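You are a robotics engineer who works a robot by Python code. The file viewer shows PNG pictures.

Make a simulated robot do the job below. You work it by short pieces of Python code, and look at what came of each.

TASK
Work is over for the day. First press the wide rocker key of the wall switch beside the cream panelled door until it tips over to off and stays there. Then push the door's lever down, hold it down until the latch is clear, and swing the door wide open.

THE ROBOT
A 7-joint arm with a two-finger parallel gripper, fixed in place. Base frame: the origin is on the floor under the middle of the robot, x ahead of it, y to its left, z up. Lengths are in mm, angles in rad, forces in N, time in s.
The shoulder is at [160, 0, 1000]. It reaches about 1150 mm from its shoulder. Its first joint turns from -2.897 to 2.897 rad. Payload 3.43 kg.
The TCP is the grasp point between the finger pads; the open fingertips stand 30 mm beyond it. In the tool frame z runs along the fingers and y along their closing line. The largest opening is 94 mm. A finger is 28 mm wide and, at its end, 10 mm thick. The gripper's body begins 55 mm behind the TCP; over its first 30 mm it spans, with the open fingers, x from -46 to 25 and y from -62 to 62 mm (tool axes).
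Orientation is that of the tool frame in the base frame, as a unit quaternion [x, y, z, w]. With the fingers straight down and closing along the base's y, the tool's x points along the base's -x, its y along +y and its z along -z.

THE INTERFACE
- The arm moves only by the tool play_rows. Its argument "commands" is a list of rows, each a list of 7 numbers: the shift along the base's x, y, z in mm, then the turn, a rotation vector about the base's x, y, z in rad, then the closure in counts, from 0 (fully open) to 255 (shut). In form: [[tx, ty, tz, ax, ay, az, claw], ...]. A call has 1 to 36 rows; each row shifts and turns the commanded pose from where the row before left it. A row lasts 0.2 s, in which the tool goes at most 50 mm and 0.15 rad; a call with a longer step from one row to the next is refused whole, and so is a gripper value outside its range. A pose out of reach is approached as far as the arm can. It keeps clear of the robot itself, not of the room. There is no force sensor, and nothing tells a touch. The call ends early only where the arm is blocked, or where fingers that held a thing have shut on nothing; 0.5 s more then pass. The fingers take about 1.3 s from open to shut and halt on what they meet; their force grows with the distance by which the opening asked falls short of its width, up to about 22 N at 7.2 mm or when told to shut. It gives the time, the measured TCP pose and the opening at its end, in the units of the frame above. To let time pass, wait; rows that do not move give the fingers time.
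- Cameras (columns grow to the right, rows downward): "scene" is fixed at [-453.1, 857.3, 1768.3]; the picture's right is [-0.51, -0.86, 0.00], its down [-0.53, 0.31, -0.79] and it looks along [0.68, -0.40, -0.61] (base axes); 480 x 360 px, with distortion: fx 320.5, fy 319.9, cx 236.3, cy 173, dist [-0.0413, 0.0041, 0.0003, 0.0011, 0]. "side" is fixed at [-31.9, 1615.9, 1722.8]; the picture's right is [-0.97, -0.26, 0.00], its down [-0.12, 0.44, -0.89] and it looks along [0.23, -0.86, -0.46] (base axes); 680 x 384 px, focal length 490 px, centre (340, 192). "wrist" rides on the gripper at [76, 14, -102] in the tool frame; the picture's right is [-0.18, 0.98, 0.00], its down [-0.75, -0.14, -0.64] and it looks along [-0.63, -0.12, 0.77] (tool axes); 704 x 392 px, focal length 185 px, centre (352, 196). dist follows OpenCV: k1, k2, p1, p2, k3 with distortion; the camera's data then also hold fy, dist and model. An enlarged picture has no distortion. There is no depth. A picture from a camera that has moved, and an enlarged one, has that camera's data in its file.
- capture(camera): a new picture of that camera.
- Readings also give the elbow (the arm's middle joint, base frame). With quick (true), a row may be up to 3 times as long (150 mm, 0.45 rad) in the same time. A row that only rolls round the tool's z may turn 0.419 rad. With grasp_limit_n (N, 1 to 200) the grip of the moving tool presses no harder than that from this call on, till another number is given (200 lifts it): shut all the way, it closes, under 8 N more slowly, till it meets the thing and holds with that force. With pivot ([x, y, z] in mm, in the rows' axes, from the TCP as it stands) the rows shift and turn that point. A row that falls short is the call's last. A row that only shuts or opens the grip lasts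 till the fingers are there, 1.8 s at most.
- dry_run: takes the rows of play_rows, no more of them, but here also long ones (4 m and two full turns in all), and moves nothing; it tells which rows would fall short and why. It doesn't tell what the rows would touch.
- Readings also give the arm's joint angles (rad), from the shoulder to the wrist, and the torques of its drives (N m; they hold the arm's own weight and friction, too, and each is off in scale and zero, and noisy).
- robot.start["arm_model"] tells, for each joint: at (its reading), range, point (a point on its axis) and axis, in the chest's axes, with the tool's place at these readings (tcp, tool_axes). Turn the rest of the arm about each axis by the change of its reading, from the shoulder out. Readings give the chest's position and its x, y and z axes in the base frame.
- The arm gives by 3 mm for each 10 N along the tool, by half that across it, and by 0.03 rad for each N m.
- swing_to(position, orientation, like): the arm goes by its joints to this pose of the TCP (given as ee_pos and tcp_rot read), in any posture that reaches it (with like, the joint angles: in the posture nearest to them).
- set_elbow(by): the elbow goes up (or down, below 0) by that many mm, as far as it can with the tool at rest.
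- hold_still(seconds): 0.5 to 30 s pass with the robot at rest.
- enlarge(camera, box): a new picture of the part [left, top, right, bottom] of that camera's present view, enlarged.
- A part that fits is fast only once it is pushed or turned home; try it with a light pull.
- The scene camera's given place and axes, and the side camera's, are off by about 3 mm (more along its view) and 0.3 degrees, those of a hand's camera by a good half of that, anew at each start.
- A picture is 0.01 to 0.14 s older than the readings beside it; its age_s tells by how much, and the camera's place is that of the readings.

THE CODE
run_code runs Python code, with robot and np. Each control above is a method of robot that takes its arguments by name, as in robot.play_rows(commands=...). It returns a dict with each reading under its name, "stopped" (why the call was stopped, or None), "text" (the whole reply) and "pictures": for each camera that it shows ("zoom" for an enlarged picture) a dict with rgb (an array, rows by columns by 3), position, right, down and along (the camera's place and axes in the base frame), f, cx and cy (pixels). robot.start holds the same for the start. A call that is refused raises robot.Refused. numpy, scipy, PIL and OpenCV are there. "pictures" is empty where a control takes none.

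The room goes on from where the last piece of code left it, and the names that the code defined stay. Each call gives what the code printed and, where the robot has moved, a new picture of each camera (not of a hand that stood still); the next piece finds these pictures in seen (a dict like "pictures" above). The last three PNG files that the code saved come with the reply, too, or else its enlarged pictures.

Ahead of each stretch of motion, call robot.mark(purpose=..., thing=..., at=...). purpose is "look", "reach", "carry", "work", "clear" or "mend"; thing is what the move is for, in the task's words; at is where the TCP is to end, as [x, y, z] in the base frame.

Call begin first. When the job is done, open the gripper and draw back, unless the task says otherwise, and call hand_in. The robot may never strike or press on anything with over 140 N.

Request:
begin()

```text
The code runs in /workdir/runs/start0.
t: 0.0
ee_pos: [390.5, 248.3, 1381.6]
tcp_rot: [0.0, 1.0, 0.0, 0.001]
opening: 94.0
joint angles: [-0.709, -0.279, 0.079, 1.724, 0.021, 1.696, 0.785]
joint torques: [-0.45, -4.96, -0.59, -11.75, 0.06, -0.07, -0.03]
elbow: [87.1, -59.2, 1491.2]
chest position: [160.3, 0.4, 997.3]
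chest axes: [[1.0, 0.0004, -0.0003], [-0.0004, 1.0, 0.0], [0.0003, 0.0, 1.0]]
at 0 s; pictures: scene, wrist, side
```

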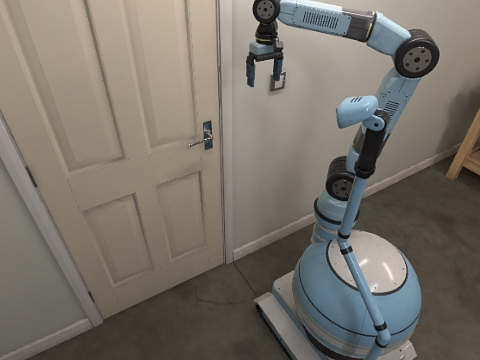

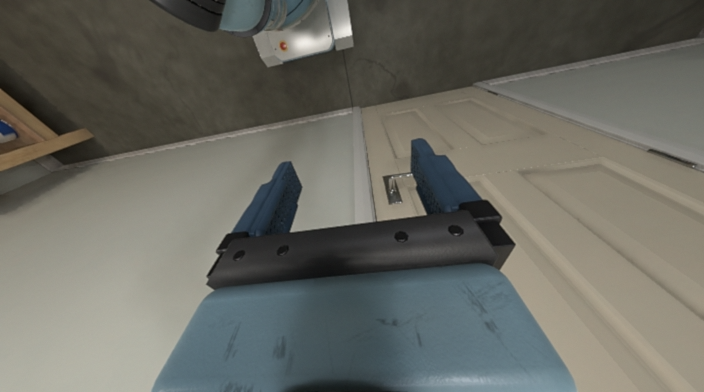

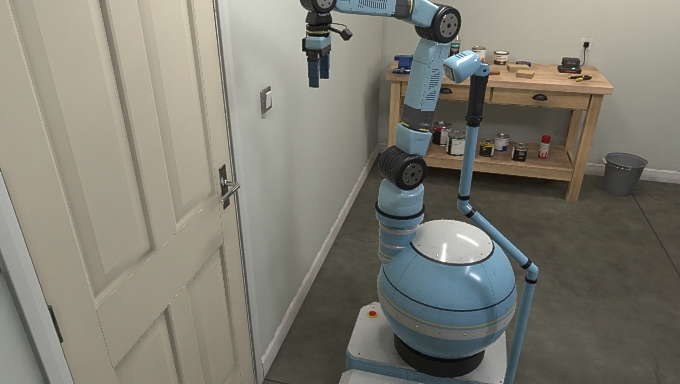

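```python
from PIL import Image
print(robot.start.keys())
print(robot.start['arm_model'])
for k,v in robot.start['pictures'].items():
    print(k,{a:b for a,b in v.items() if a!='rgb'})
Z={}
def zoom(name,cam,box):
    r=robot.enlarge(camera=cam,box=box)
    p=r['pictures']['zoom']; Z[name]=p
    print(name,p['rgb'].shape,{a:b for a,b in p.items() if a!='rgb'})
    Image.fromarray(p['rgb']).save(name+'.png')
    return p
zoom('sw_scene','scene',[250,55,310,105])
zoom('sw_side','side',[235,70,299,130])
zoom('lv_scene','scene',[175,110,235,160])
```

```text
dict_keys(['stopped', 'text', 't', 'ee_pos', 'tcp_rot', 'opening', 'joint angles', 'joint torques', 'elbow', 'chest position', 'chest axes', 'pictures', 'arm_model'])
{'at': [-0.70808, -0.27855, 0.07767, 1.72386, 0.02147, 1.69576, 0.78505], 'range': [[-2.86234, 2.86234], [-1.46608, 2.05949], [-2.56563, 2.56563], [0.03491, 2.56563], [-2.86234, 2.86234], [-2.00713, 2.00713], [-3.00197, 3.00197]], 'point': [[-0.3, 0.0, -158.5], [-0.3, 0.0, 1.5], [-31.6, -26.8, 145.2], [-75.5, -59.9, 492.2], [19.2, 36.2, 552.4], [230.0, 247.0, 589.9], [230.0, 247.0, 519.9]], 'axis': [[0.0003, 0.0, -1.0], [-0.6503, 0.7597, -0.0002], [-0.2092, -0.1789, 0.9614], [-0.7051, 0.7088, -0.0216], [0.7015, 0.7016, 0.1247], [-0.7072, 0.7071, -0.0002], [0.0002, -0.0001, -1.0]], 'slides': [False, False, False, False, False, False, False], 'tcp': [230.0, 247.0, 384.9], 'tool_axes': [[-1.0, -0.0004, -0.0002], [-0.0004, 1.0, -0.0001], [0.0002, -0.0001, -1.0]]}
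scene {'position': array([-453.1,  857.3, 1768.3]), 'right': array([-0.5071, -0.8619,  0.    ]), 'down': array([-0.53  ,  0.3118, -0.7886]), 'along': array([ 0.6797, -0.3999, -0.6149]), 'f': 320.5, 'cx': 236.3, 'cy': 173.0, 'fy': 319.9, 'dist': array([-0.0413,  0.0041,  0.0003,  0.0011,  0.    ]), 'model': 'radial', 'age_s': 0.037}
wrist {'position': array([ 315.2,  263. , 1484.8]), 'right': array([ 1.835e-01,  9.830e-01, -8.000e-04]), 'down': array([ 0.7541, -0.1402,  0.6417]), 'along': array([ 0.6307, -0.1183, -0.767 ]), 'f': 185.0, 'cx': 352.0, 'cy': 196.0, 'age_s': 0.053}
side {'position': array([ -31.9, 1615.9, 1722.8]), 'right': array([-0.9662, -0.2579,  0.    ]), 'down': array([-0.1178,  0.4413, -0.8896]), 'along': array([ 0.2294, -0.8595, -0.4568]), 'f': 489.5, 'cx': 340.0, 'cy': 192.0, 'age_s': 0.049}
sw_scene (358, 480, 3) {'position': array([-453.1,  857.3, 1768.3]), 'right': array([-0.5071, -0.8619,  0.    ]), 'down': array([-0.53  ,  0.3118, -0.7886]), 'along': array([ 0.6797, -0.3999, -0.6149]), 'f': 2256.3, 'cx': -69.5, 'cy': 838.9, 'age_s': 0.037}
sw_side (384, 680, 3) {'position': array([ -31.9, 1615.9, 1722.8]), 'right': array([-0.9662, -0.2579,  0.    ]), 'down': array([-0.1178,  0.4413, -0.8896]), 'along': array([ 0.2294, -0.8595, -0.4568]), 'f': 3132.6, 'cx': 807.2, 'cy': 780.8, 'age_s': 0.049}
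lv_scene (358, 480, 3) {'position': array([-453.1,  857.3, 1768.3]), 'right': array([-0.5071, -0.8619,  0.    ]), 'down': array([-0.53  ,  0.3118, -0.7886]), 'along': array([ 0.6797, -0.3999, -0.6149]), 'f': 2283.8, 'cx': 464.1, 'cy': 451.3, 'age_s': 0.037}
at 0 s; pictures: sw_scene.png, sw_side.png, lv_scene.png
```

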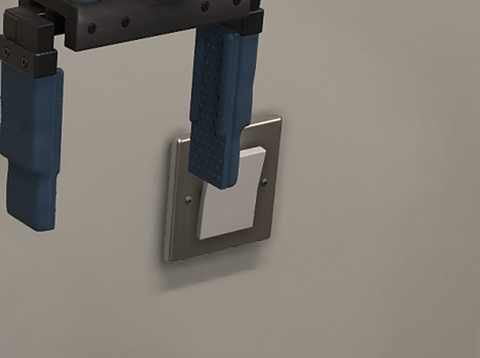

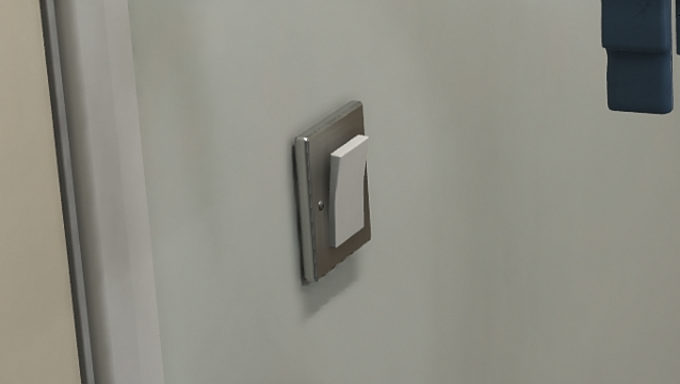

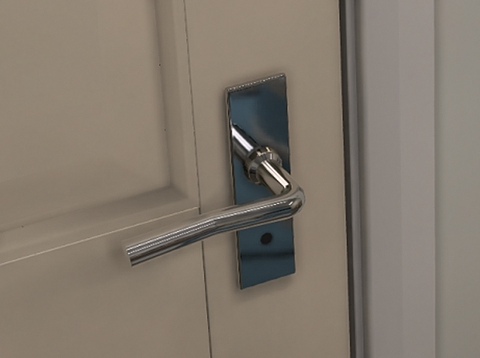

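```python
zoom('lv_side','side',[196,155,260,215])
zoom('hg_scene','scene',[0,150,120,240])
zoom('hg_side','side',[0,260,180,384])
```

```text
lv_side (384, 680, 3) {'position': array([ -31.9, 1615.9, 1722.8]), 'right': array([-0.9662, -0.2579,  0.    ]), 'down': array([-0.1178,  0.4413, -0.8896]), 'along': array([ 0.2294, -0.8595, -0.4568]), 'f': 3132.6, 'cx': 1056.8, 'cy': 236.8, 'age_s': 0.049}
hg_scene (358, 480, 3) {'position': array([-453.1,  857.3, 1768.3]), 'right': array([-0.5071, -0.8619,  0.    ]), 'down': array([-0.53  ,  0.3118, -0.7886]), 'along': array([ 0.6797, -0.3999, -0.6149]), 'f': 1224.3, 'cx': 927.1, 'cy': 92.8, 'age_s': 0.037}
hg_side (384, 680, 3) {'position': array([ -31.9, 1615.9, 1722.8]), 'right': array([-0.9662, -0.2579,  0.    ]), 'down': array([-0.1178,  0.4413, -0.8896]), 'along': array([ 0.2294, -0.8595, -0.4568]), 'f': 1515.8, 'cx': 1052.9, 'cy': -210.6, 'age_s': 0.049}
at 0 s; pictures: lv_side.png, hg_scene.png, hg_side.png
```

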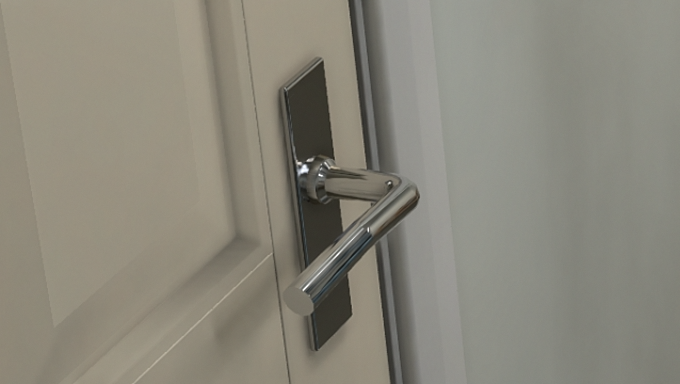

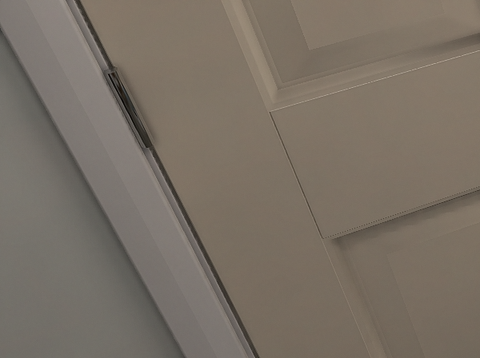

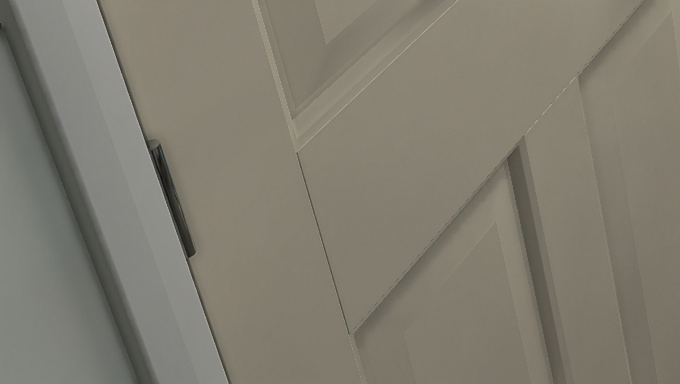

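```python
for k in ['scene','side','wrist']:
    p=robot.start['pictures'][k]
    im=Image.fromarray(p['rgb']); im.resize((im.width*2,im.height*2),Image.LANCZOS).save(k+'_big.png')
```

```text
at 0 s; pictures: scene_big.png, side_big.png, wrist_big.png
```

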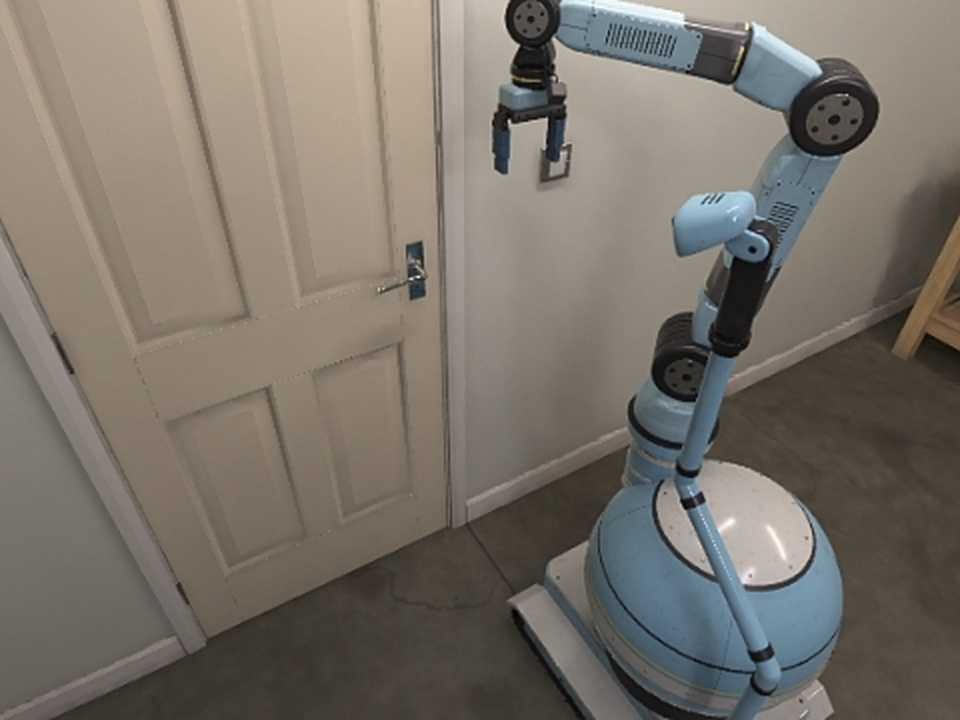

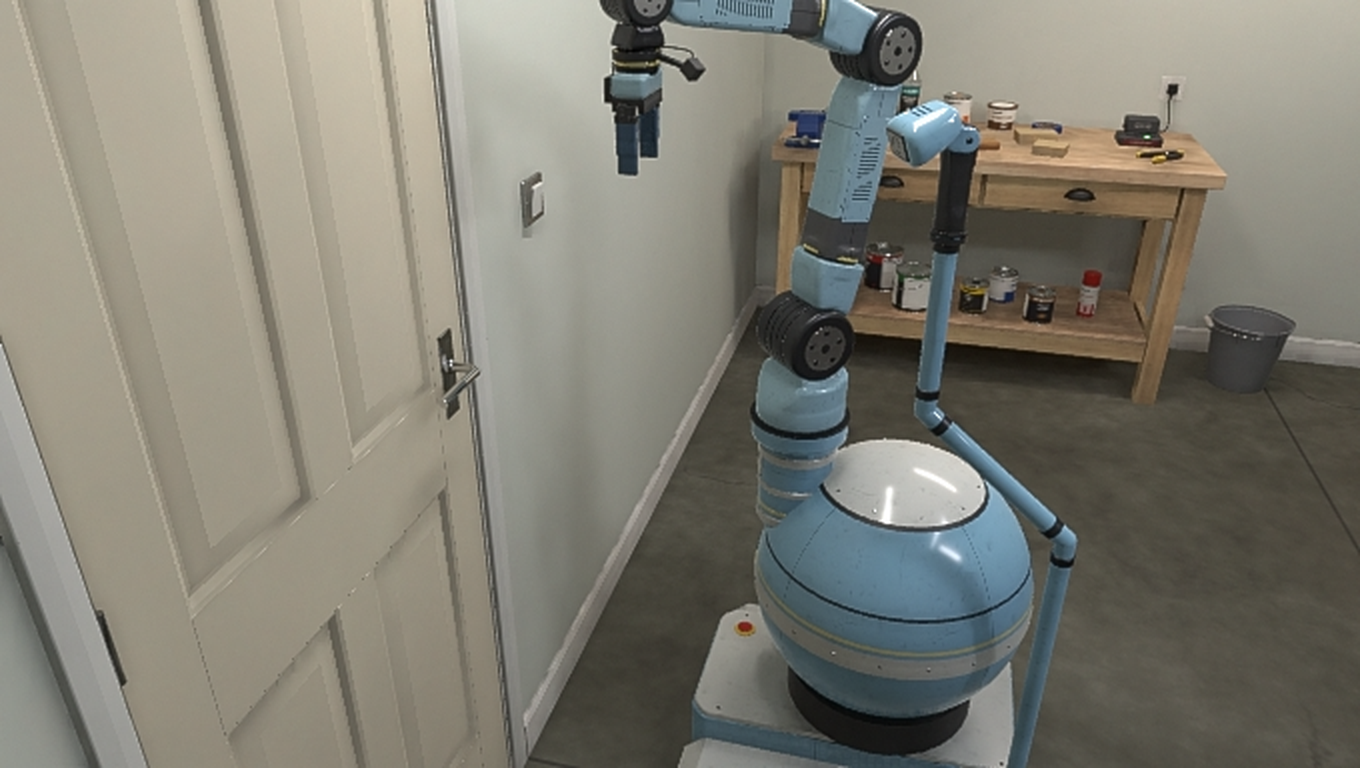

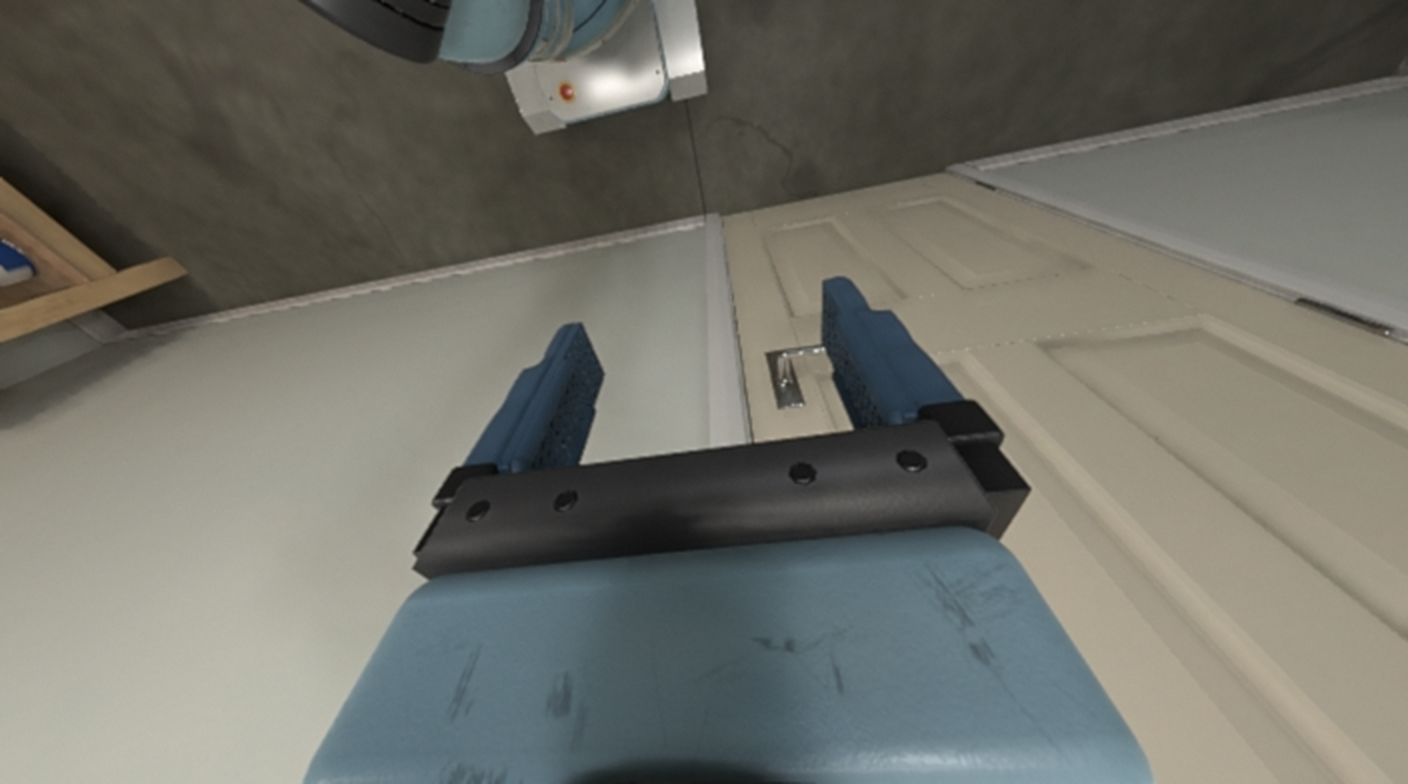

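```python
import cv2
from scipy.spatial.transform import Rotation as R
np.set_printoptions(precision=3,suppress=True,linewidth=150)
def ray(p,u,v):
    if 'dist' in p:
        K=np.array([[p['f'],0,p['cx']],[0,p.get('fy',p['f']),p['cy']],[0,0,1]])
        x,y=cv2.undistortPoints(np.array([[[u,v]]],float),K,np.array(p['dist']))[0,0]
    else:
        x=(u-p['cx'])/p['f'];y=(v-p['cy'])/p['f']
    d=np.array(p['along'])+x*np.array(p['right'])+y*np.array(p['down'])
    return np.array(p['position'],float),d/np.linalg.norm(d)
def tri(*obs):
    A=np.zeros((3,3));b=np.zeros(3);rs=[ray(*o) for o in obs]
    for o,d in rs:
        M=np.eye(3)-np.outer(d,d);A+=M;b+=M@o
    X=np.linalg.solve(A,b)
    return X,[round(float(np.linalg.norm(np.cross(X-o,d))),1) for o,d in rs]
def onplane(p,u,v,ax,val):
    o,d=ray(p,u,v);return o+d*(val-o[ax])/d[ax]
def proj(p,X):
    q=np.array(X,float)-p['position'];x=q@p['right']/(q@p['along']);y=q@p['down']/(q@p['along'])
    if 'dist' in p:
        k1,k2,p1,p2,k3=p['dist'];r2=x*x+y*y;s=1+k1*r2+k2*r2**2+k3*r2**3
        x,y=x*s+2*p1*x*y+p2*(r2+2*x*x),y*s+p1*(r2+2*y*y)+2*p2*x*y
    return np.array([p['cx']+p['f']*x,p['cy']+p.get('fy',p['f'])*y])
a,b=Z['sw_scene'],Z['sw_side']
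print('plate TL',tri((a,178,140),(b,307,138)))
print('plate TR',tri((a,282,118),(b,361,102)))
print('plate BL',tri((a,170,262),(b,315,281)))
print('plate BR',tri((a,270,237),(b,371,237)))
print('key TR',tri((a,266,152),(b,368,138)))
print('key BL',tri((a,199,239),(b,336,247)))
print('key BR',tri((a,252,226),(b,364,225)))
a,b=Z['lv_scene'],Z['lv_side']
print('lp TL',tri((a,228,91),(b,286,90)))
print('lp TR',tri((a,286,75),(b,323,59)))
print('lp BL',tri((a,240,289),(b,316,350)))
print('lp BR',tri((a,295,272),(b,352,314)))
print('lever end',tri((a,127,254),(b,298,301)))
print('lever elbow',tri((a,293,200),(b,406,192)))
print('rose',tri((a,262,164),(b,320,180)))
a,b=Z['hg_scene'],Z['hg_side']
print('hinge top',tri((a,110,70),(b,153,143)))
print('hinge bot',tri((a,148,147),(b,191,254)))
S=robot.start['pictures']
for n,uv in dict(doorBL=(208/2,637/2),doorBR=(449/2,527/2),sk1=(470/2,521/2),sk2=(625/2,446/2),sk3=(900/2,311/2),sk0=(60/2,715/2),sk00=(185/2,656/2)).items():
    print(n,onplane(S['scene'],*uv,2,0))
```

```text
plate TL (array([ 693.377,   -1.992, 1232.073]), [2.6, 2.6])
plate TR (array([ 695.345,  -87.493, 1230.228]), [2.9, 2.9])
plate BL (array([ 696.162,   -4.453, 1146.997]), [2.2, 2.2])
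plate BR (array([ 693.911,  -85.937, 1148.449]), [2.8, 2.8])
key TR (array([ 683.782,  -67.304, 1214.898]), [2.9, 2.9])
key BL (array([ 688.932,  -21.637, 1162.455]), [2.6, 2.6])
key BR (array([ 689.253,  -65.686, 1162.297]), [2.8, 2.8])
lp TL (array([ 701.289,  347.88 , 1076.415]), [1.9, 1.9])
lp TR (array([ 701.641,  307.495, 1076.021]), [1.8, 1.8])
lp BL (array([701.554, 349.323, 929.509]), [2.0, 2.0])
lp BR (array([701.191, 308.883, 929.49 ]), [1.9, 1.9])
lever end (array([ 653.806,  442.86 , 1014.033]), [1.7, 1.7])
lever elbow (array([ 650.219,  331.783, 1019.235]), [1.5, 1.5])
rose (array([ 699.573,  328.717, 1018.539]), [1.3, 1.3])
hinge top (array([ 698.963, 1047.138, 1096.167]), [0.5, 0.5])
hinge bot (array([ 698.133, 1048.03 , 1004.881]), [0.7, 0.7])
doorBL [ 716.416 1049.047    0.   ]
doorBR [702.412 268.023   0.   ]
sk1 [688.069 196.127   0.   ]
sk2 [ 686.224 -475.117    0.   ]
sk3 [  679.41  -2244.139     0.   ]
sk0 [ 691.269 1443.189   -0.   ]
sk00 [ 691.929 1118.751    0.   ]
at 0 s; pictures: none, as the robot has not moved
```

```python
from PIL import ImageDraw
def overlay(p,pts,name,scale=2,lines=()):
    im=Image.fromarray(p['rgb']);im=im.resize((im.width*scale,im.height*scale),Image.LANCZOS);d=ImageDraw.Draw(im)
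    for X in pts:
        u,v=proj(p,X)*scale;d.ellipse([u-2,v-2,u+2,v+2],fill=(255,0,0))
    for A,B in lines:
        d.line([tuple(proj(p,A)*scale),tuple(proj(p,B)*scale)],fill=(0,255,0))
    im.save(name+'.png')
def tips(pos,quat,op):
    Rm=R.from_quat(quat).as_matrix()
    return [np.array(pos)+Rm@np.array([sx*14,sy*(op/2+t),30]) for sx in(-1,1) for sy in(-1,1) for t in(0,10)]
st=robot.start
T=tips(st['ee_pos'],st['tcp_rot'],94)
p=zoom('f_scene','scene',[236,48,296,93]);overlay(p,T,'f_scene')
p=zoom('f_side','side',[290,40,350,100]);overlay(p,T,'f_side')
p=zoom('w_lever','wrist',[350,150,450,215])
overlay(p,[[701.3,347.9,1076.4],[701.6,307.5,1076],[701.5,349.3,929.5],[701.2,308.9,929.5],[650.2,331.8,1019]],'w_lever')
print('base corner',tri((S['scene'],508/2,600/2),(S['wrist'],706/2,95/2)))
print('base corner2',tri((S['scene'],538/2,585/2),(S['wrist'],671/2,100/2)))
```

```text
f_scene (358, 480, 3) {'position': array([-453.1,  857.3, 1768.3]), 'right': array([-0.507, -0.862,  0.   ]), 'down': array([-0.53 ,  0.312, -0.789]), 'along': array([ 0.68 , -0.4  , -0.615]), 'f': 2506.6, 'cx': 6.2, 'cy': 986.7, 'age_s': 0.037}
f_side (384, 680, 3) {'position': array([ -31.9, 1615.9, 1722.8]), 'right': array([-0.966, -0.258,  0.   ]), 'down': array([-0.118,  0.441, -0.89 ]), 'along': array([ 0.229, -0.86 , -0.457]), 'f': 3132.6, 'cx': 468.0, 'cy': 972.8, 'age_s': 0.049}
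w_lever (392, 704, 3) {'position': array([ 315.2,  263. , 1484.8]), 'right': array([ 0.183,  0.983, -0.001]), 'down': array([ 0.754, -0.14 ,  0.642]), 'along': array([ 0.631, -0.118, -0.767]), 'f': 1115.9, 'cx': 62.5, 'cy': 277.4, 'age_s': 0.053}
base corner (array([346.487, 265.441,  73.269]), [3.7, 3.7])
base corner2 (array([340.116, 162.47 ,  74.79 ]), [6.2, 6.2])
at 0 s; pictures: f_scene.png, f_side.png, w_lever.png
```

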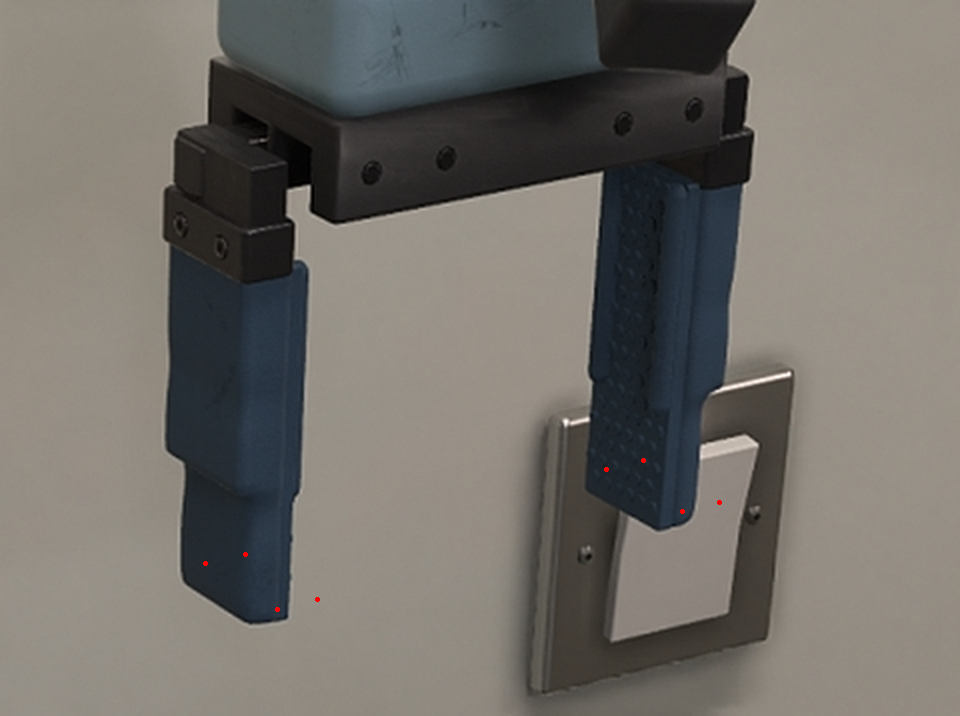

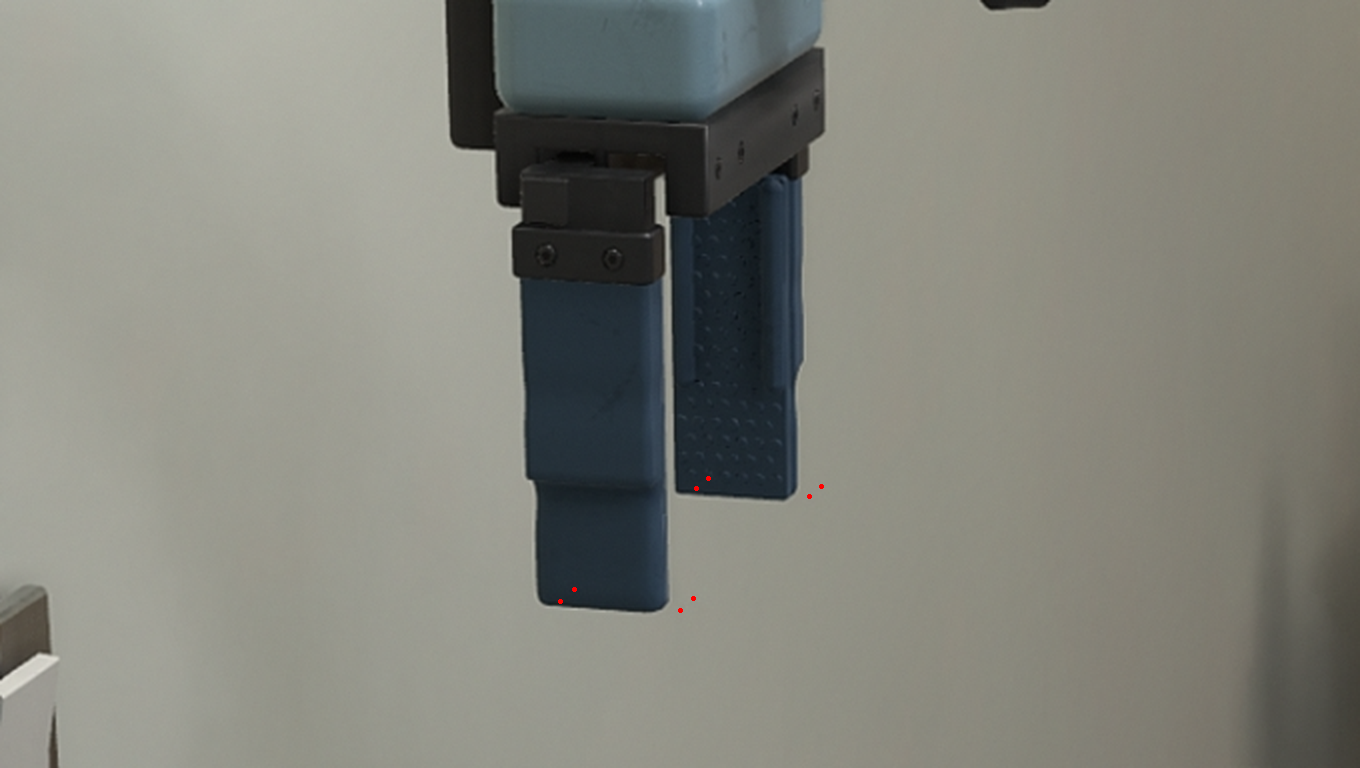

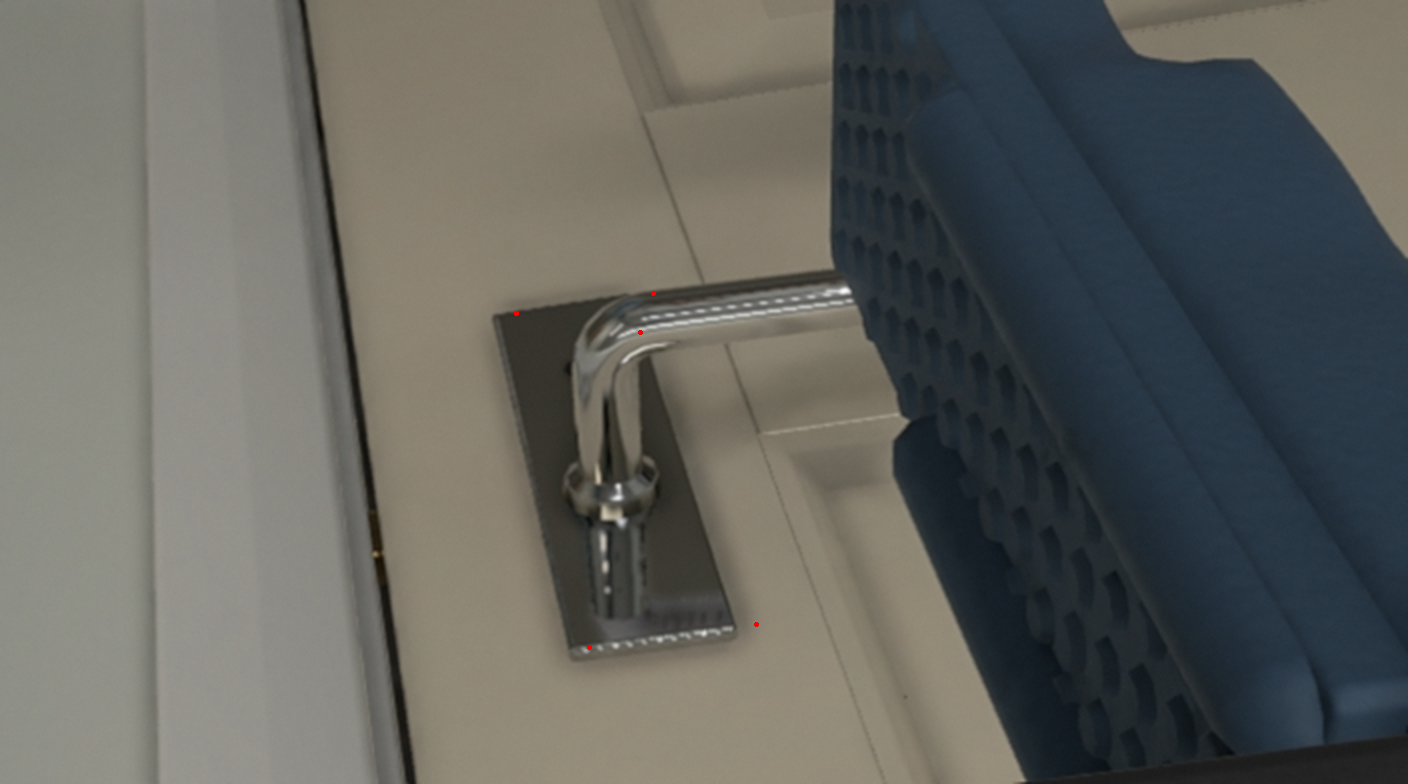

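```python
def corr_rot(p,pred,act):
    _,d0=ray(p,*pred);_,d1=ray(p,*act)
    return R.from_rotvec(np.cross(d1,d0))
CR={'scene':corr_rot(Z['f_scene'],(230,265),(230-12,265+10.5)),'side':corr_rot(Z['f_side'],(345,270),(345-9.5,270+1.5))}
def fix(p,cam):
    q=dict(p)
    for k in('right','down','along'):q[k]=CR[cam].apply(p[k])
    return q
a,b=fix(Z['sw_scene'],'scene'),fix(Z['sw_side'],'side')
print('plate TL',tri((a,178,140),(b,307,138)))
print('plate TR',tri((a,282,118),(b,361,102)))
print('plate BL',tri((a,170,262),(b,315,281)))
print('plate BR',tri((a,270,237),(b,371,237)))
print('key TR',tri((a,266,152),(b,368,138)))
print('key BL',tri((a,199,239),(b,336,247)))
print('key BR',tri((a,252,226),(b,364,225)))
a,b,w=fix(Z['lv_scene'],'scene'),fix(Z['lv_side'],'side'),Z['w_lever']
print('lp TL',tri((a,228,91),(b,286,90)),tri((a,228,91),(b,286,90),(w,734/2,627/2)))
print('lp TR',tri((a,286,75),(b,323,59)),tri((a,286,75),(b,323,59),(w,570/2,649/2)))
print('lp BL',tri((a,240,289),(b,316,350)))
print('lp BR',tri((a,295,272),(b,352,314)),tri((a,295,272),(b,352,314),(w,495/2,316/2)))
print('lever end',tri((a,127,254),(b,298,301)))
print('lever elbow',tri((a,293,200),(b,406,192)))
print('rose',tri((a,262,164),(b,320,180)))
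a,b=fix(Z['hg_scene'],'scene'),fix(Z['hg_side'],'side')
print('hinge top',tri((a,110,70),(b,153,143)))
print('hinge bot',tri((a,148,147),(b,191,254)))
AM=robot.start['arm_model'];CH=np.array(robot.start['chest position'])
q0=np.array(AM['at']);PT=np.array(AM['point']);AX=np.array(AM['axis']);RG=np.array(AM['range'])
AX/=np.linalg.norm(AX,axis=1)[:,None]
def fk(q):
    Rm=np.eye(3);t=np.zeros(3);P=[]
    for i in range(7):
        P.append(Rm@PT[i]+t+CH)
        Ri=R.from_rotvec(AX[i]*(q[i]-q0[i])).as_matrix()
        t=Rm@(PT[i]-Ri@PT[i])+t;Rm=Rm@Ri
    return Rm@np.array(AM['tcp'])+t+CH,Rm@np.array(AM['tool_axes']).T,np.array(P)
print(fk(q0))
r=robot.dry_run(commands=[[200,-290,-170,0,-1.57,0,255]]);print(r)
```

```text
plate TL (array([ 691.519,   -9.262, 1234.254]), [0.6, 0.6])
plate TR (array([ 693.264,  -95.   , 1232.559]), [0.3, 0.3])
plate BL (array([ 694.515,  -12.096, 1148.926]), [1.0, 1.0])
plate BR (array([ 692.035,  -93.79 , 1150.523]), [0.5, 0.5])
key TR (array([ 681.747,  -74.752, 1217.15 ]), [0.4, 0.4])
key BL (array([ 687.176,  -29.224, 1164.462]), [0.7, 0.7])
key BR (array([ 687.38 ,  -73.396, 1164.38 ]), [0.5, 0.5])
lp TL (array([ 701.042,  340.582, 1077.332]), [1.1, 1.1]) (array([ 699.749,  341.867, 1078.098]), [1.4, 1.1, 0.5])
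lp TR (array([ 701.237,  300.138, 1077.041]), [1.3, 1.3]) (array([ 699.623,  301.907, 1078.086]), [1.7, 1.3, 0.6])
lp BL (array([701.702, 341.498, 929.862]), [1.3, 1.3])
lp BR (array([701.184, 300.986, 929.947]), [1.4, 1.4]) (array([700.075, 302.188, 930.822]), [1.6, 1.4, 0.4])
lever end (array([ 653.86 ,  435.753, 1014.526]), [1.4, 1.4])
lever elbow (array([ 649.811,  324.556, 1020.041]), [1.6, 1.6])
rose (array([ 699.374,  321.211, 1019.312]), [1.9, 1.9])
hinge top (array([ 702.158, 1040.989, 1094.816]), [2.1, 2.1])
hinge bot (array([ 701.501, 1041.713, 1003.137]), [2.1, 2.1])
(array([ 390.3,  247.4, 1382.2]), array([[-1., -0.,  0.],
       [-0.,  1., -0.],
       [-0., -0., -1.]]), array([[ 160. ,    0.4,  838.8],
       [ 160. ,    0.4,  998.8],
       [ 128.7,  -26.4, 1142.5],
       [  84.8,  -59.5, 1489.5],
       [ 179.5,   36.6, 1549.7],
       [ 390.3,  247.4, 1587.2],
       [ 390.3,  247.4, 1517.2]]))
{'stopped': None, 'text': 'would fall short: row 1 (row 1: joint 4 at its end (1 is at the shoulder); short by 64.0 mm and 0.262 rad; no clear posture reaches the last pose from here; it does with the tool turned by [0.0, 0.262, 0.0] rad about the base axes)', 'would fall short': 'row 1 (row 1: joint 4 at its end (1 is at the shoulder); short by 64.0 mm and 0.262 rad; no clear posture reaches the last pose from here; it does with the tool turned by [0.0, 0.262, 0.0] rad about the base axes)', 'pictures': {}}
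at 0 s; pictures: scene, wrist, side
```

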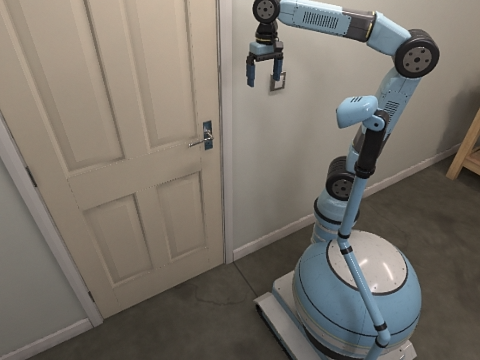

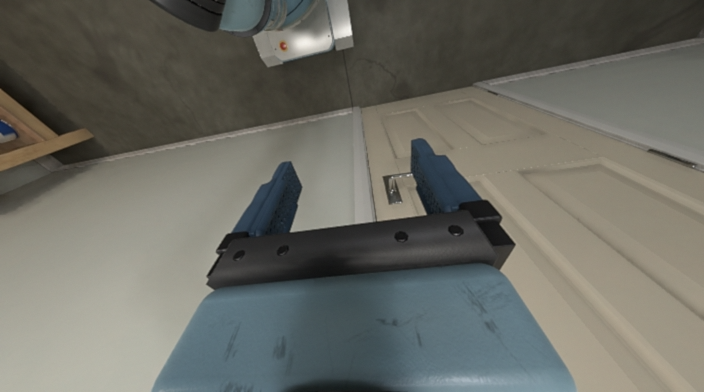

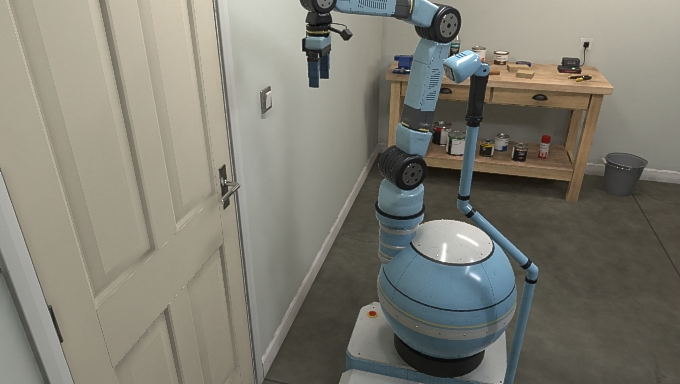

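```python
D=np.deg2rad
def Rx(a):return R.from_rotvec([a,0,0]).as_matrix()
def Ry(a):return R.from_rotvec([0,a,0]).as_matrix()
def Rz(a):return R.from_rotvec([0,0,a]).as_matrix()
def jac(q):
    p,Rm,_=fk(q);J=np.zeros((6,7))
    for i in range(7):
        d=q.copy();d[i]+=1e-5;p2,R2,_=fk(d)
        J[:3,i]=(p2-p)/1e-5/1000;J[3:,i]=R.from_matrix(R2@Rm.T).as_rotvec()/1e-5
    return J
def ik(q,p,Rm):
    q=q.copy()
    for it in range(30):
        p1,R1,_=fk(q);e=np.r_[(p-p1)/1000,R.from_matrix(Rm@R1.T).as_rotvec()]
        if np.linalg.norm(e)<2e-4:break
        J=jac(q);dq=J.T@np.linalg.solve(J@J.T+1e-5*np.eye(6),e)
        q+=dq*min(1,0.2/np.abs(dq).max())
    return q
for q4 in(2.5656,0.035,0.3):
    q=q0.copy();q[3]=q4;P=fk(q)[2];print(q4,np.linalg.norm(P[5]-P[1]))
RF=np.array([[0,0,1],[0,1,0],[-1,0,0.]])   # fingers ahead, camera below
RL=Rx(-np.pi/2)@RF                           # fingers ahead, camera on the right
H=np.array([701.,1042,0]);SP=np.array([652.,322,1019.5])
def door_pose(p,Rm,phi,th):
    A=Rx(-phi);B=Rz(-th)
    return H+B@(SP+A@(p-SP)-H),B@A@Rm
def dcoord(X,th):
    v=Rz(th)@(np.array(X)-H);return np.array([-v[1],-v[0],v[2]])
def dworld(r,n,z,th):return H+Rz(-th)@np.array([-n,-r,z])
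def boxd(c,lo,hi):
    d=np.maximum(np.array(lo)-c,c-np.array(hi));return np.linalg.norm(np.maximum(d,0))+min(d.max(),0)
def ddist(X,th):return boxd(dcoord(X,th),[0,-48,0],[780,-4,2050])
def armclear(q,th):
    p,Rm,P=fk(q);out=[]
    for A,B,rad in((P[1],P[3],80),(P[4],P[5],60),(P[5],p-Rm[:,2]*110,50)):
        out.append(min(ddist(A+(B-A)*s,th) for s in np.linspace(0,1,15))-rad)
    out.append(ddist(p+Rm@np.array([85,14,-112]),th)-30)
    return np.round(out)
def interp(a,b,n):
    rv=R.from_matrix(b[1]@a[1].T).as_rotvec()
    return [(a[0]+(b[0]-a[0])*s,R.from_rotvec(rv*s).as_matrix()@a[1]) for s in np.linspace(0,1,n+1)[1:]]
cur=(np.array(st['ee_pos']),R.from_quat(st['tcp_rot']).as_matrix())
RS=Ry(D(25))@RF
edge=np.array([-14,0,30.])
pre=(np.array([682-35,-52,1209])-RS@edge,RS)
q=q0.copy()
for ps in interp(cur,pre,10):q=ik(q,*ps)
print('switch',q,fk(q)[2][3]);qs=q.copy()
for al,psi in((25,25),(15,25),(25,35),(25,10)):
    RGp=Ry(D(al))@Rz(D(psi))@RL;G=np.array([652,407,1016.])
    q=qs.copy();m=0
    for ps in interp(pre,(G-RGp[:,2]*70,RGp),10):q=ik(q,*ps);m=max(m,q[3])
    print(al,psi,'pre',q,m)
    for phi,th in[(0,0),(20,0),(40,0),(40,5),(0,10),(0,20),(0,30),(0,40),(0,45),(0,50),(0,55),(0,60)]:
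        q=ik(q,*door_pose(G,RGp,D(phi),D(th)));print('  ',phi,th,q,fk(q)[2][3].round(),armclear(q,D(th)))
```

```text
2.5656 353.43463128366056
0.035 941.3826088234341
0.3 942.3310620056216
switch [-0.054 -0.356 -0.188  2.449 -0.791 -0.116  0.677] [  26.158  -14.892 1480.346]
25 25 pre [ 1.159 -0.622  1.731  2.427 -0.22  -0.584 -0.577] 2.5911738206704182
   0 0 [ 1.378 -0.703  1.902  2.3   -0.23  -0.614 -0.528] [ 136.  335. 1370.] [483. 161.  93.  88.]
   20 0 [ 1.346 -0.778  1.877  2.258 -0.345 -0.394 -0.633] [ 120.  359. 1345.] [491. 161.  93.  88.]
   40 0 [ 1.335 -0.851  1.877  2.222 -0.468 -0.19  -0.731] [ 110.  382. 1318.] [494. 161.  93.  88.]
   40 5 [ 1.177 -0.864  1.836  2.267 -0.397 -0.052 -0.677] [  50.  373. 1313.] [452. 161.  93.  88.]
   0 10 [ 0.968 -0.882  1.694  2.383 -0.038 -0.339 -0.371] [ -25.  344. 1311.] [410. 161.  93.  88.]
   0 20 [ 0.688 -1.077  1.607  2.32   0.143  0.086 -0.272] [-152.  312. 1233.] [334. 161.  93.  88.]
   0 30 [ 0.56  -1.25   1.569  2.127  0.212  0.553 -0.144] [-218.  288. 1156.] [303. 161.  93.  88.]
   0 40 [ 0.571 -1.351  1.564  1.832  0.225  0.997 -0.011] [-226.  299. 1107.] [294. 161.  93.  88.]
   0 45 [ 0.619 -1.382  1.569  1.649  0.228  1.211  0.053] [-214.  319. 1092.] [282. 155.  93.  88.]
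   0 50 [ 0.695 -1.404  1.579  1.435  0.234  1.427  0.118] [-190.  348. 1081.] [260. 133.  93.  88.]
   0 55 [ 0.802 -1.422  1.591  1.177  0.246  1.654  0.188] [-152.  385. 1072.] [215.  98.  93.  88.]
   0 60 [ 0.962 -1.439  1.61   0.829  0.273  1.918  0.275] [ -88.  430. 1063.] [147.  47.  93.  88.]
15 25 pre [ 1.164 -0.814  1.73   2.474 -0.062 -0.773 -0.597] 2.6264244571424333
   0 0 [ 1.338 -0.867  1.842  2.332 -0.07  -0.77  -0.567] [ 111.  387. 1313.] [494. 173.  99.  90.]
   20 0 [ 1.311 -0.935  1.808  2.306 -0.207 -0.592 -0.694] [  96.  404. 1286.] [499. 172.  99.  90.]
   40 0 [ 1.296 -1.002  1.79   2.284 -0.349 -0.425 -0.81 ] [  85.  421. 1259.] [503. 172.  99.  90.]
   40 5 [ 1.136 -1.018  1.758  2.33  -0.28  -0.265 -0.766] [  18.  407. 1253.] [458. 172.  99.  90.]
   0 10 [ 0.957 -1.048  1.678  2.405  0.135 -0.428 -0.458] [ -55.  380. 1243.] [411. 172.  99.  90.]
   0 20 [ 0.681 -1.272  1.574  2.329  0.314  0.062 -0.407] [-183.  333. 1145.] [334. 172.  99.  90.]
   0 30 [ 0.561 -1.469  1.492  2.124  0.339  0.578 -0.294] [-237.  300. 1053.] [304. 172.  99.  90.]
   0 40 [ 0.58  -1.553  1.45   1.819  0.3    1.04  -0.166] [-233.  309. 1012.] [293. 172.  99.  90.]
   0 45 [ 0.631 -1.566  1.441  1.631  0.282  1.26  -0.106] [-217.  329. 1007.] [280. 166.  99.  90.]
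   0 50 [ 0.709 -1.567  1.437  1.411  0.27   1.481 -0.046] [-190.  357. 1006.] [255. 142.  99.  90.]
   0 55 [ 0.82  -1.558  1.438  1.144  0.266  1.715  0.017] [-149.  393. 1011.] [208. 105.  99.  90.]
   0 60 [ 0.987 -1.54   1.447  0.774  0.279  1.992  0.099] [ -79.  439. 1019.] [134.  48.  99.  90.]
25 35 pre [ 0.26   0.361  1.098  2.464  0.349 -0.798 -1.814] 2.6128460277809613
   0 0 [ 0.129  0.527  0.994  2.325  0.368 -0.824 -1.939] [ 433.    1. 1418.] [297. 145.  85.  68.]
   20 0 [-0.081  0.444  0.781  2.282  0.681 -0.678 -2.318] [ 398.   50. 1436.] [293. 145.  85.  68.]
   40 0 [-0.292  0.421  0.58   2.239  1.07  -0.654 -2.818] [ 379.   91. 1439.] [288. 145.  85.  68.]
   40 5 [-0.383  0.39   0.61   2.299  1.223 -0.775 -2.779] [ 357.  106. 1446.] [242. 145.  85.  68.]
   0 10 [-0.302  0.356  0.794  2.441  0.757 -1.018 -1.831] [ 344.   90. 1455.] [211. 139.  85.  68.]
   0 20 [-0.588  0.409  0.862  2.401  1.204 -1.306 -1.882] [ 328.  151. 1445.] [111.  75.  85.  68.]
   0 30 [-0.861  0.55   0.888  2.218  1.509 -1.607 -1.879] [ 319.  237. 1410.] [ 31. -10.  85.  68.]
   0 40 [-1.098  0.714  0.857  1.927  1.685 -1.855 -1.87 ] [ 289.  325. 1357.] [ 24. -66.  85.  68.]
   0 45 [-1.204  0.799  0.83   1.746  1.735 -1.96  -1.882] [ 266.  364. 1326.] [ 44. -78.  85.  68.]
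   0 50 [-1.306  0.889  0.797  1.538  1.76  -2.057 -1.912] [ 237.  400. 1290.] [ 65. -74.  85.  68.]
   0 55 [-1.408  0.987  0.759  1.293  1.758 -2.148 -1.972] [ 201.  432. 1248.] [ 85. -77.  85.  68.]
   0 60 [-1.524  1.105  0.707  0.98   1.716 -2.232 -2.089] [ 154.  461. 1194.] [102. -79.  85.  68.]
25 10 pre [ 1.043 -0.879  1.614  2.325 -0.384 -0.25  -0.177] 2.5535651718936627
   0 0 [ 1.238 -0.933  1.73   2.229 -0.369 -0.319 -0.166] [  68.  396. 1290.] [510. 176. 101. 116.]
   20 0 [ 1.245 -1.004  1.76   2.191 -0.504 -0.152 -0.271] [  64.  416. 1259.] [510. 176. 101. 116.]
   40 0 [ 1.256 -1.073  1.795  2.169 -0.632 -0.004 -0.383] [  63.  434. 1228.] [509. 176. 101. 116.]
   40 5 [ 1.143 -1.022  1.825  2.197 -0.598  0.186 -0.349] [  19.  409. 1249.] [457. 176. 101. 116.]
   0 10 [ 0.944 -0.99   1.665  2.273 -0.311  0.024 -0.013] [ -51.  365. 1268.] [411. 176. 101. 115.]
   0 20 [ 0.741 -1.029  1.682  2.188 -0.211  0.443  0.079] [-128.  322. 1252.] [332. 176. 101. 116.]
   0 30 [ 0.662 -1.079  1.733  1.99  -0.113  0.865  0.156] [-163.  306. 1228.] [291. 176. 101. 116.]
   0 40 [ 0.699 -1.149  1.79   1.694 -0.025  1.274  0.226] [-164.  327. 1194.] [262. 176. 101. 115.]
   0 45 [ 0.754 -1.19   1.816  1.508  0.016  1.479  0.263] [-152.  350. 1174.] [238. 152. 101. 115.]
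   0 50 [ 0.835 -1.237  1.841  1.287  0.058  1.692  0.304] [-128.  380. 1151.] [202. 115. 101. 115.]
   0 55 [ 0.951 -1.291  1.864  1.009  0.106  1.925  0.357] [ -87.  417. 1124.] [144.  66. 101. 116.]
   0 60 [ 1.145 -1.369  1.894  0.572  0.177  2.233  0.445] [  -6.  464. 1085.] [ 76.  -8. 101. 116.]
at 0 s; pictures: none, as the robot has not moved
```

```python
CMD=[np.array(st['ee_pos']),R.from_quat(st['tcp_rot']).as_matrix()]
def to_rows(poses,claw):
    rows=[];p,Rm=CMD
    cl=claw if hasattr(claw,'__len__') else [claw]*len(poses)
    for (p2,R2),c in zip(poses,cl):
        rows.append([*map(float,p2-p),*map(float,R.from_matrix(R2@Rm.T).as_rotvec()),int(round(c))]);p,Rm=p2,R2
    return rows
def ease(n):
    s=np.linspace(0,1,n+1)[1:];return s*s*(3-2*s)
def blend(a,b,s):
    rv=R.from_matrix(b[1]@a[1].T).as_rotvec()
    return (a[0]+(b[0]-a[0])*s,R.from_rotvec(rv*s).as_matrix()@a[1])
LOG=[]
def report(r):
    global last
    last=r;LOG.append({k:v for k,v in r.items() if k!='pictures'})
    print('stopped',r['stopped'],'t',r['t'],'pos',r['ee_pos'],'open',r['opening'])
    print(' err',np.array(r['ee_pos'])-CMD[0],R.from_matrix(R.from_quat(r['tcp_rot']).as_matrix()@CMD[1].T).as_rotvec())
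    print(' q',r['joint angles'],'elbow',r['elbow']);print(' tau',r['joint torques'])
def play(poses,claw,**kw):
    rows=to_rows(poses,claw);r=robot.play_rows(commands=rows,**kw)
    CMD[0],CMD[1]=poses[-1]
    report(r)
    if r['stopped']:print(r['text'])
    return r
def dry(poses,claw=0):
    rows=to_rows(poses,claw);A=np.array(rows)
    r=robot.dry_run(commands=rows)
    print('rows',len(rows),'max step',np.linalg.norm(A[:,:3],axis=1).max().round(1),np.linalg.norm(A[:,3:6],axis=1).max().round(3),r['text']);return r
pre=(np.array([682-30,-52,1209])-RS@edge,RS)
path=[blend(CMD,pre,s) for s in ease(14)]
r=dry(path,255)
if 'row' not in str(r.get('would fall short')) or 'no row' in str(r.get('would fall short')):
    robot.mark(purpose='reach',thing='wide rocker key of the wall switch',at=[float(v) for v in pre[0]])
    play(path,np.minimum(255,np.arange(1,15)*32))
```

```text
rows 14 max step 44.2 0.121 every row is in reach
stopped None t 3.9 pos [621.0, -52.6, 1209.8] open 0.0
 err [ 2.106 -0.6    0.81 ] [ 0.002  0.006 -0.003]
 q [-0.089, -0.347, -0.213, 2.435, -0.73, -0.101, 0.616] elbow [31.8, -20.3, 1481.2]
 tau [-0.74, -2.47, 1.16, -12.25, 0.18, -0.92, -0.03]
at 4 s; pictures: scene, wrist, side
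```

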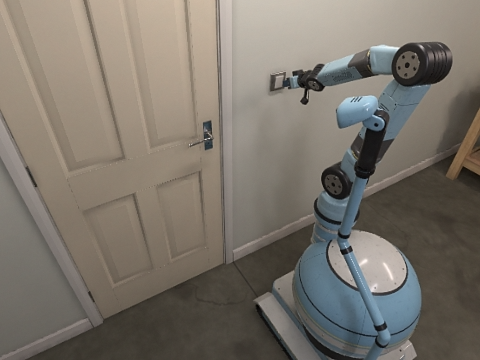

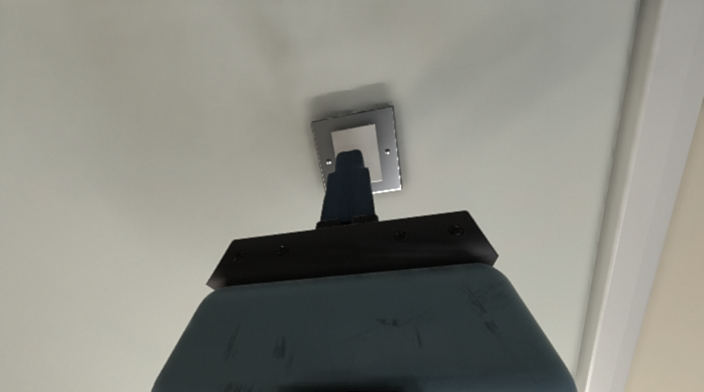

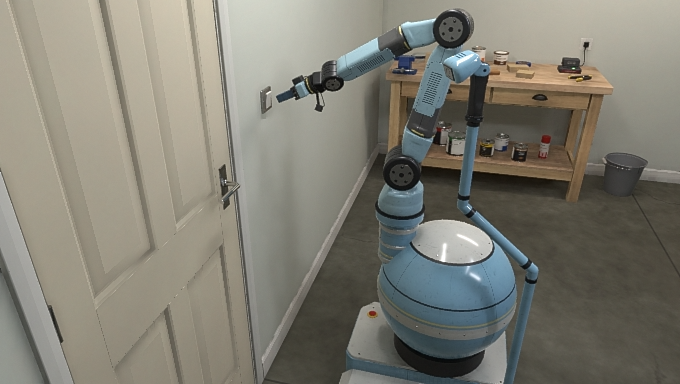

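```python
T=tips(last['ee_pos'],last['tcp_rot'],0)
K=[[681.7,-74.5,1217.2],[681.7,-29.2,1217.2],[687.2,-29.2,1164.4],[687.3,-74,1164.4],[692.8,-10.5,1233.4],[692.8,-94.4,1233.4],[692.8,-10.5,1149.7],[692.8,-94.4,1149.7]]
p=zoom('a','scene',[258,60,308,98]);overlay(fix(p,'scene'),T+K,'a')
p=zoom('b','side',[245,75,315,120]);overlay(fix(p,'side'),T+K,'b')
p=zoom('c','wrist',[290,95,430,205]);overlay(p,T+K,'c')
```

```text
a (358, 480, 3) {'position': array([-453.1,  857.3, 1768.3]), 'right': array([-0.507, -0.862,  0.   ]), 'down': array([-0.53 ,  0.312, -0.789]), 'along': array([ 0.68 , -0.4  , -0.615]), 'f': 2972.6, 'cx': -195.3, 'cy': 1057.3, 'age_s': 0.05}
b (384, 680, 3) {'position': array([ -31.9, 1615.9, 1722.8]), 'right': array([-0.966, -0.258,  0.   ]), 'down': array([-0.118,  0.441, -0.89 ]), 'along': array([ 0.229, -0.86 , -0.457]), 'f': 4176.8, 'cx': 852.0, 'cy': 998.4, 'age_s': 0.029}
c (392, 704, 3) {'position': array([ 494.3,  -38.3, 1185.2]), 'right': array([0.081, 0.983, 0.168]), 'down': array([-0.26 , -0.142,  0.955]), 'along': array([ 0.962, -0.121,  0.244]), 'f': 659.4, 'cx': 323.5, 'cy': 359.9, 'age_s': 0.033}
at 4 s; pictures: a.png, b.png, c.png
```

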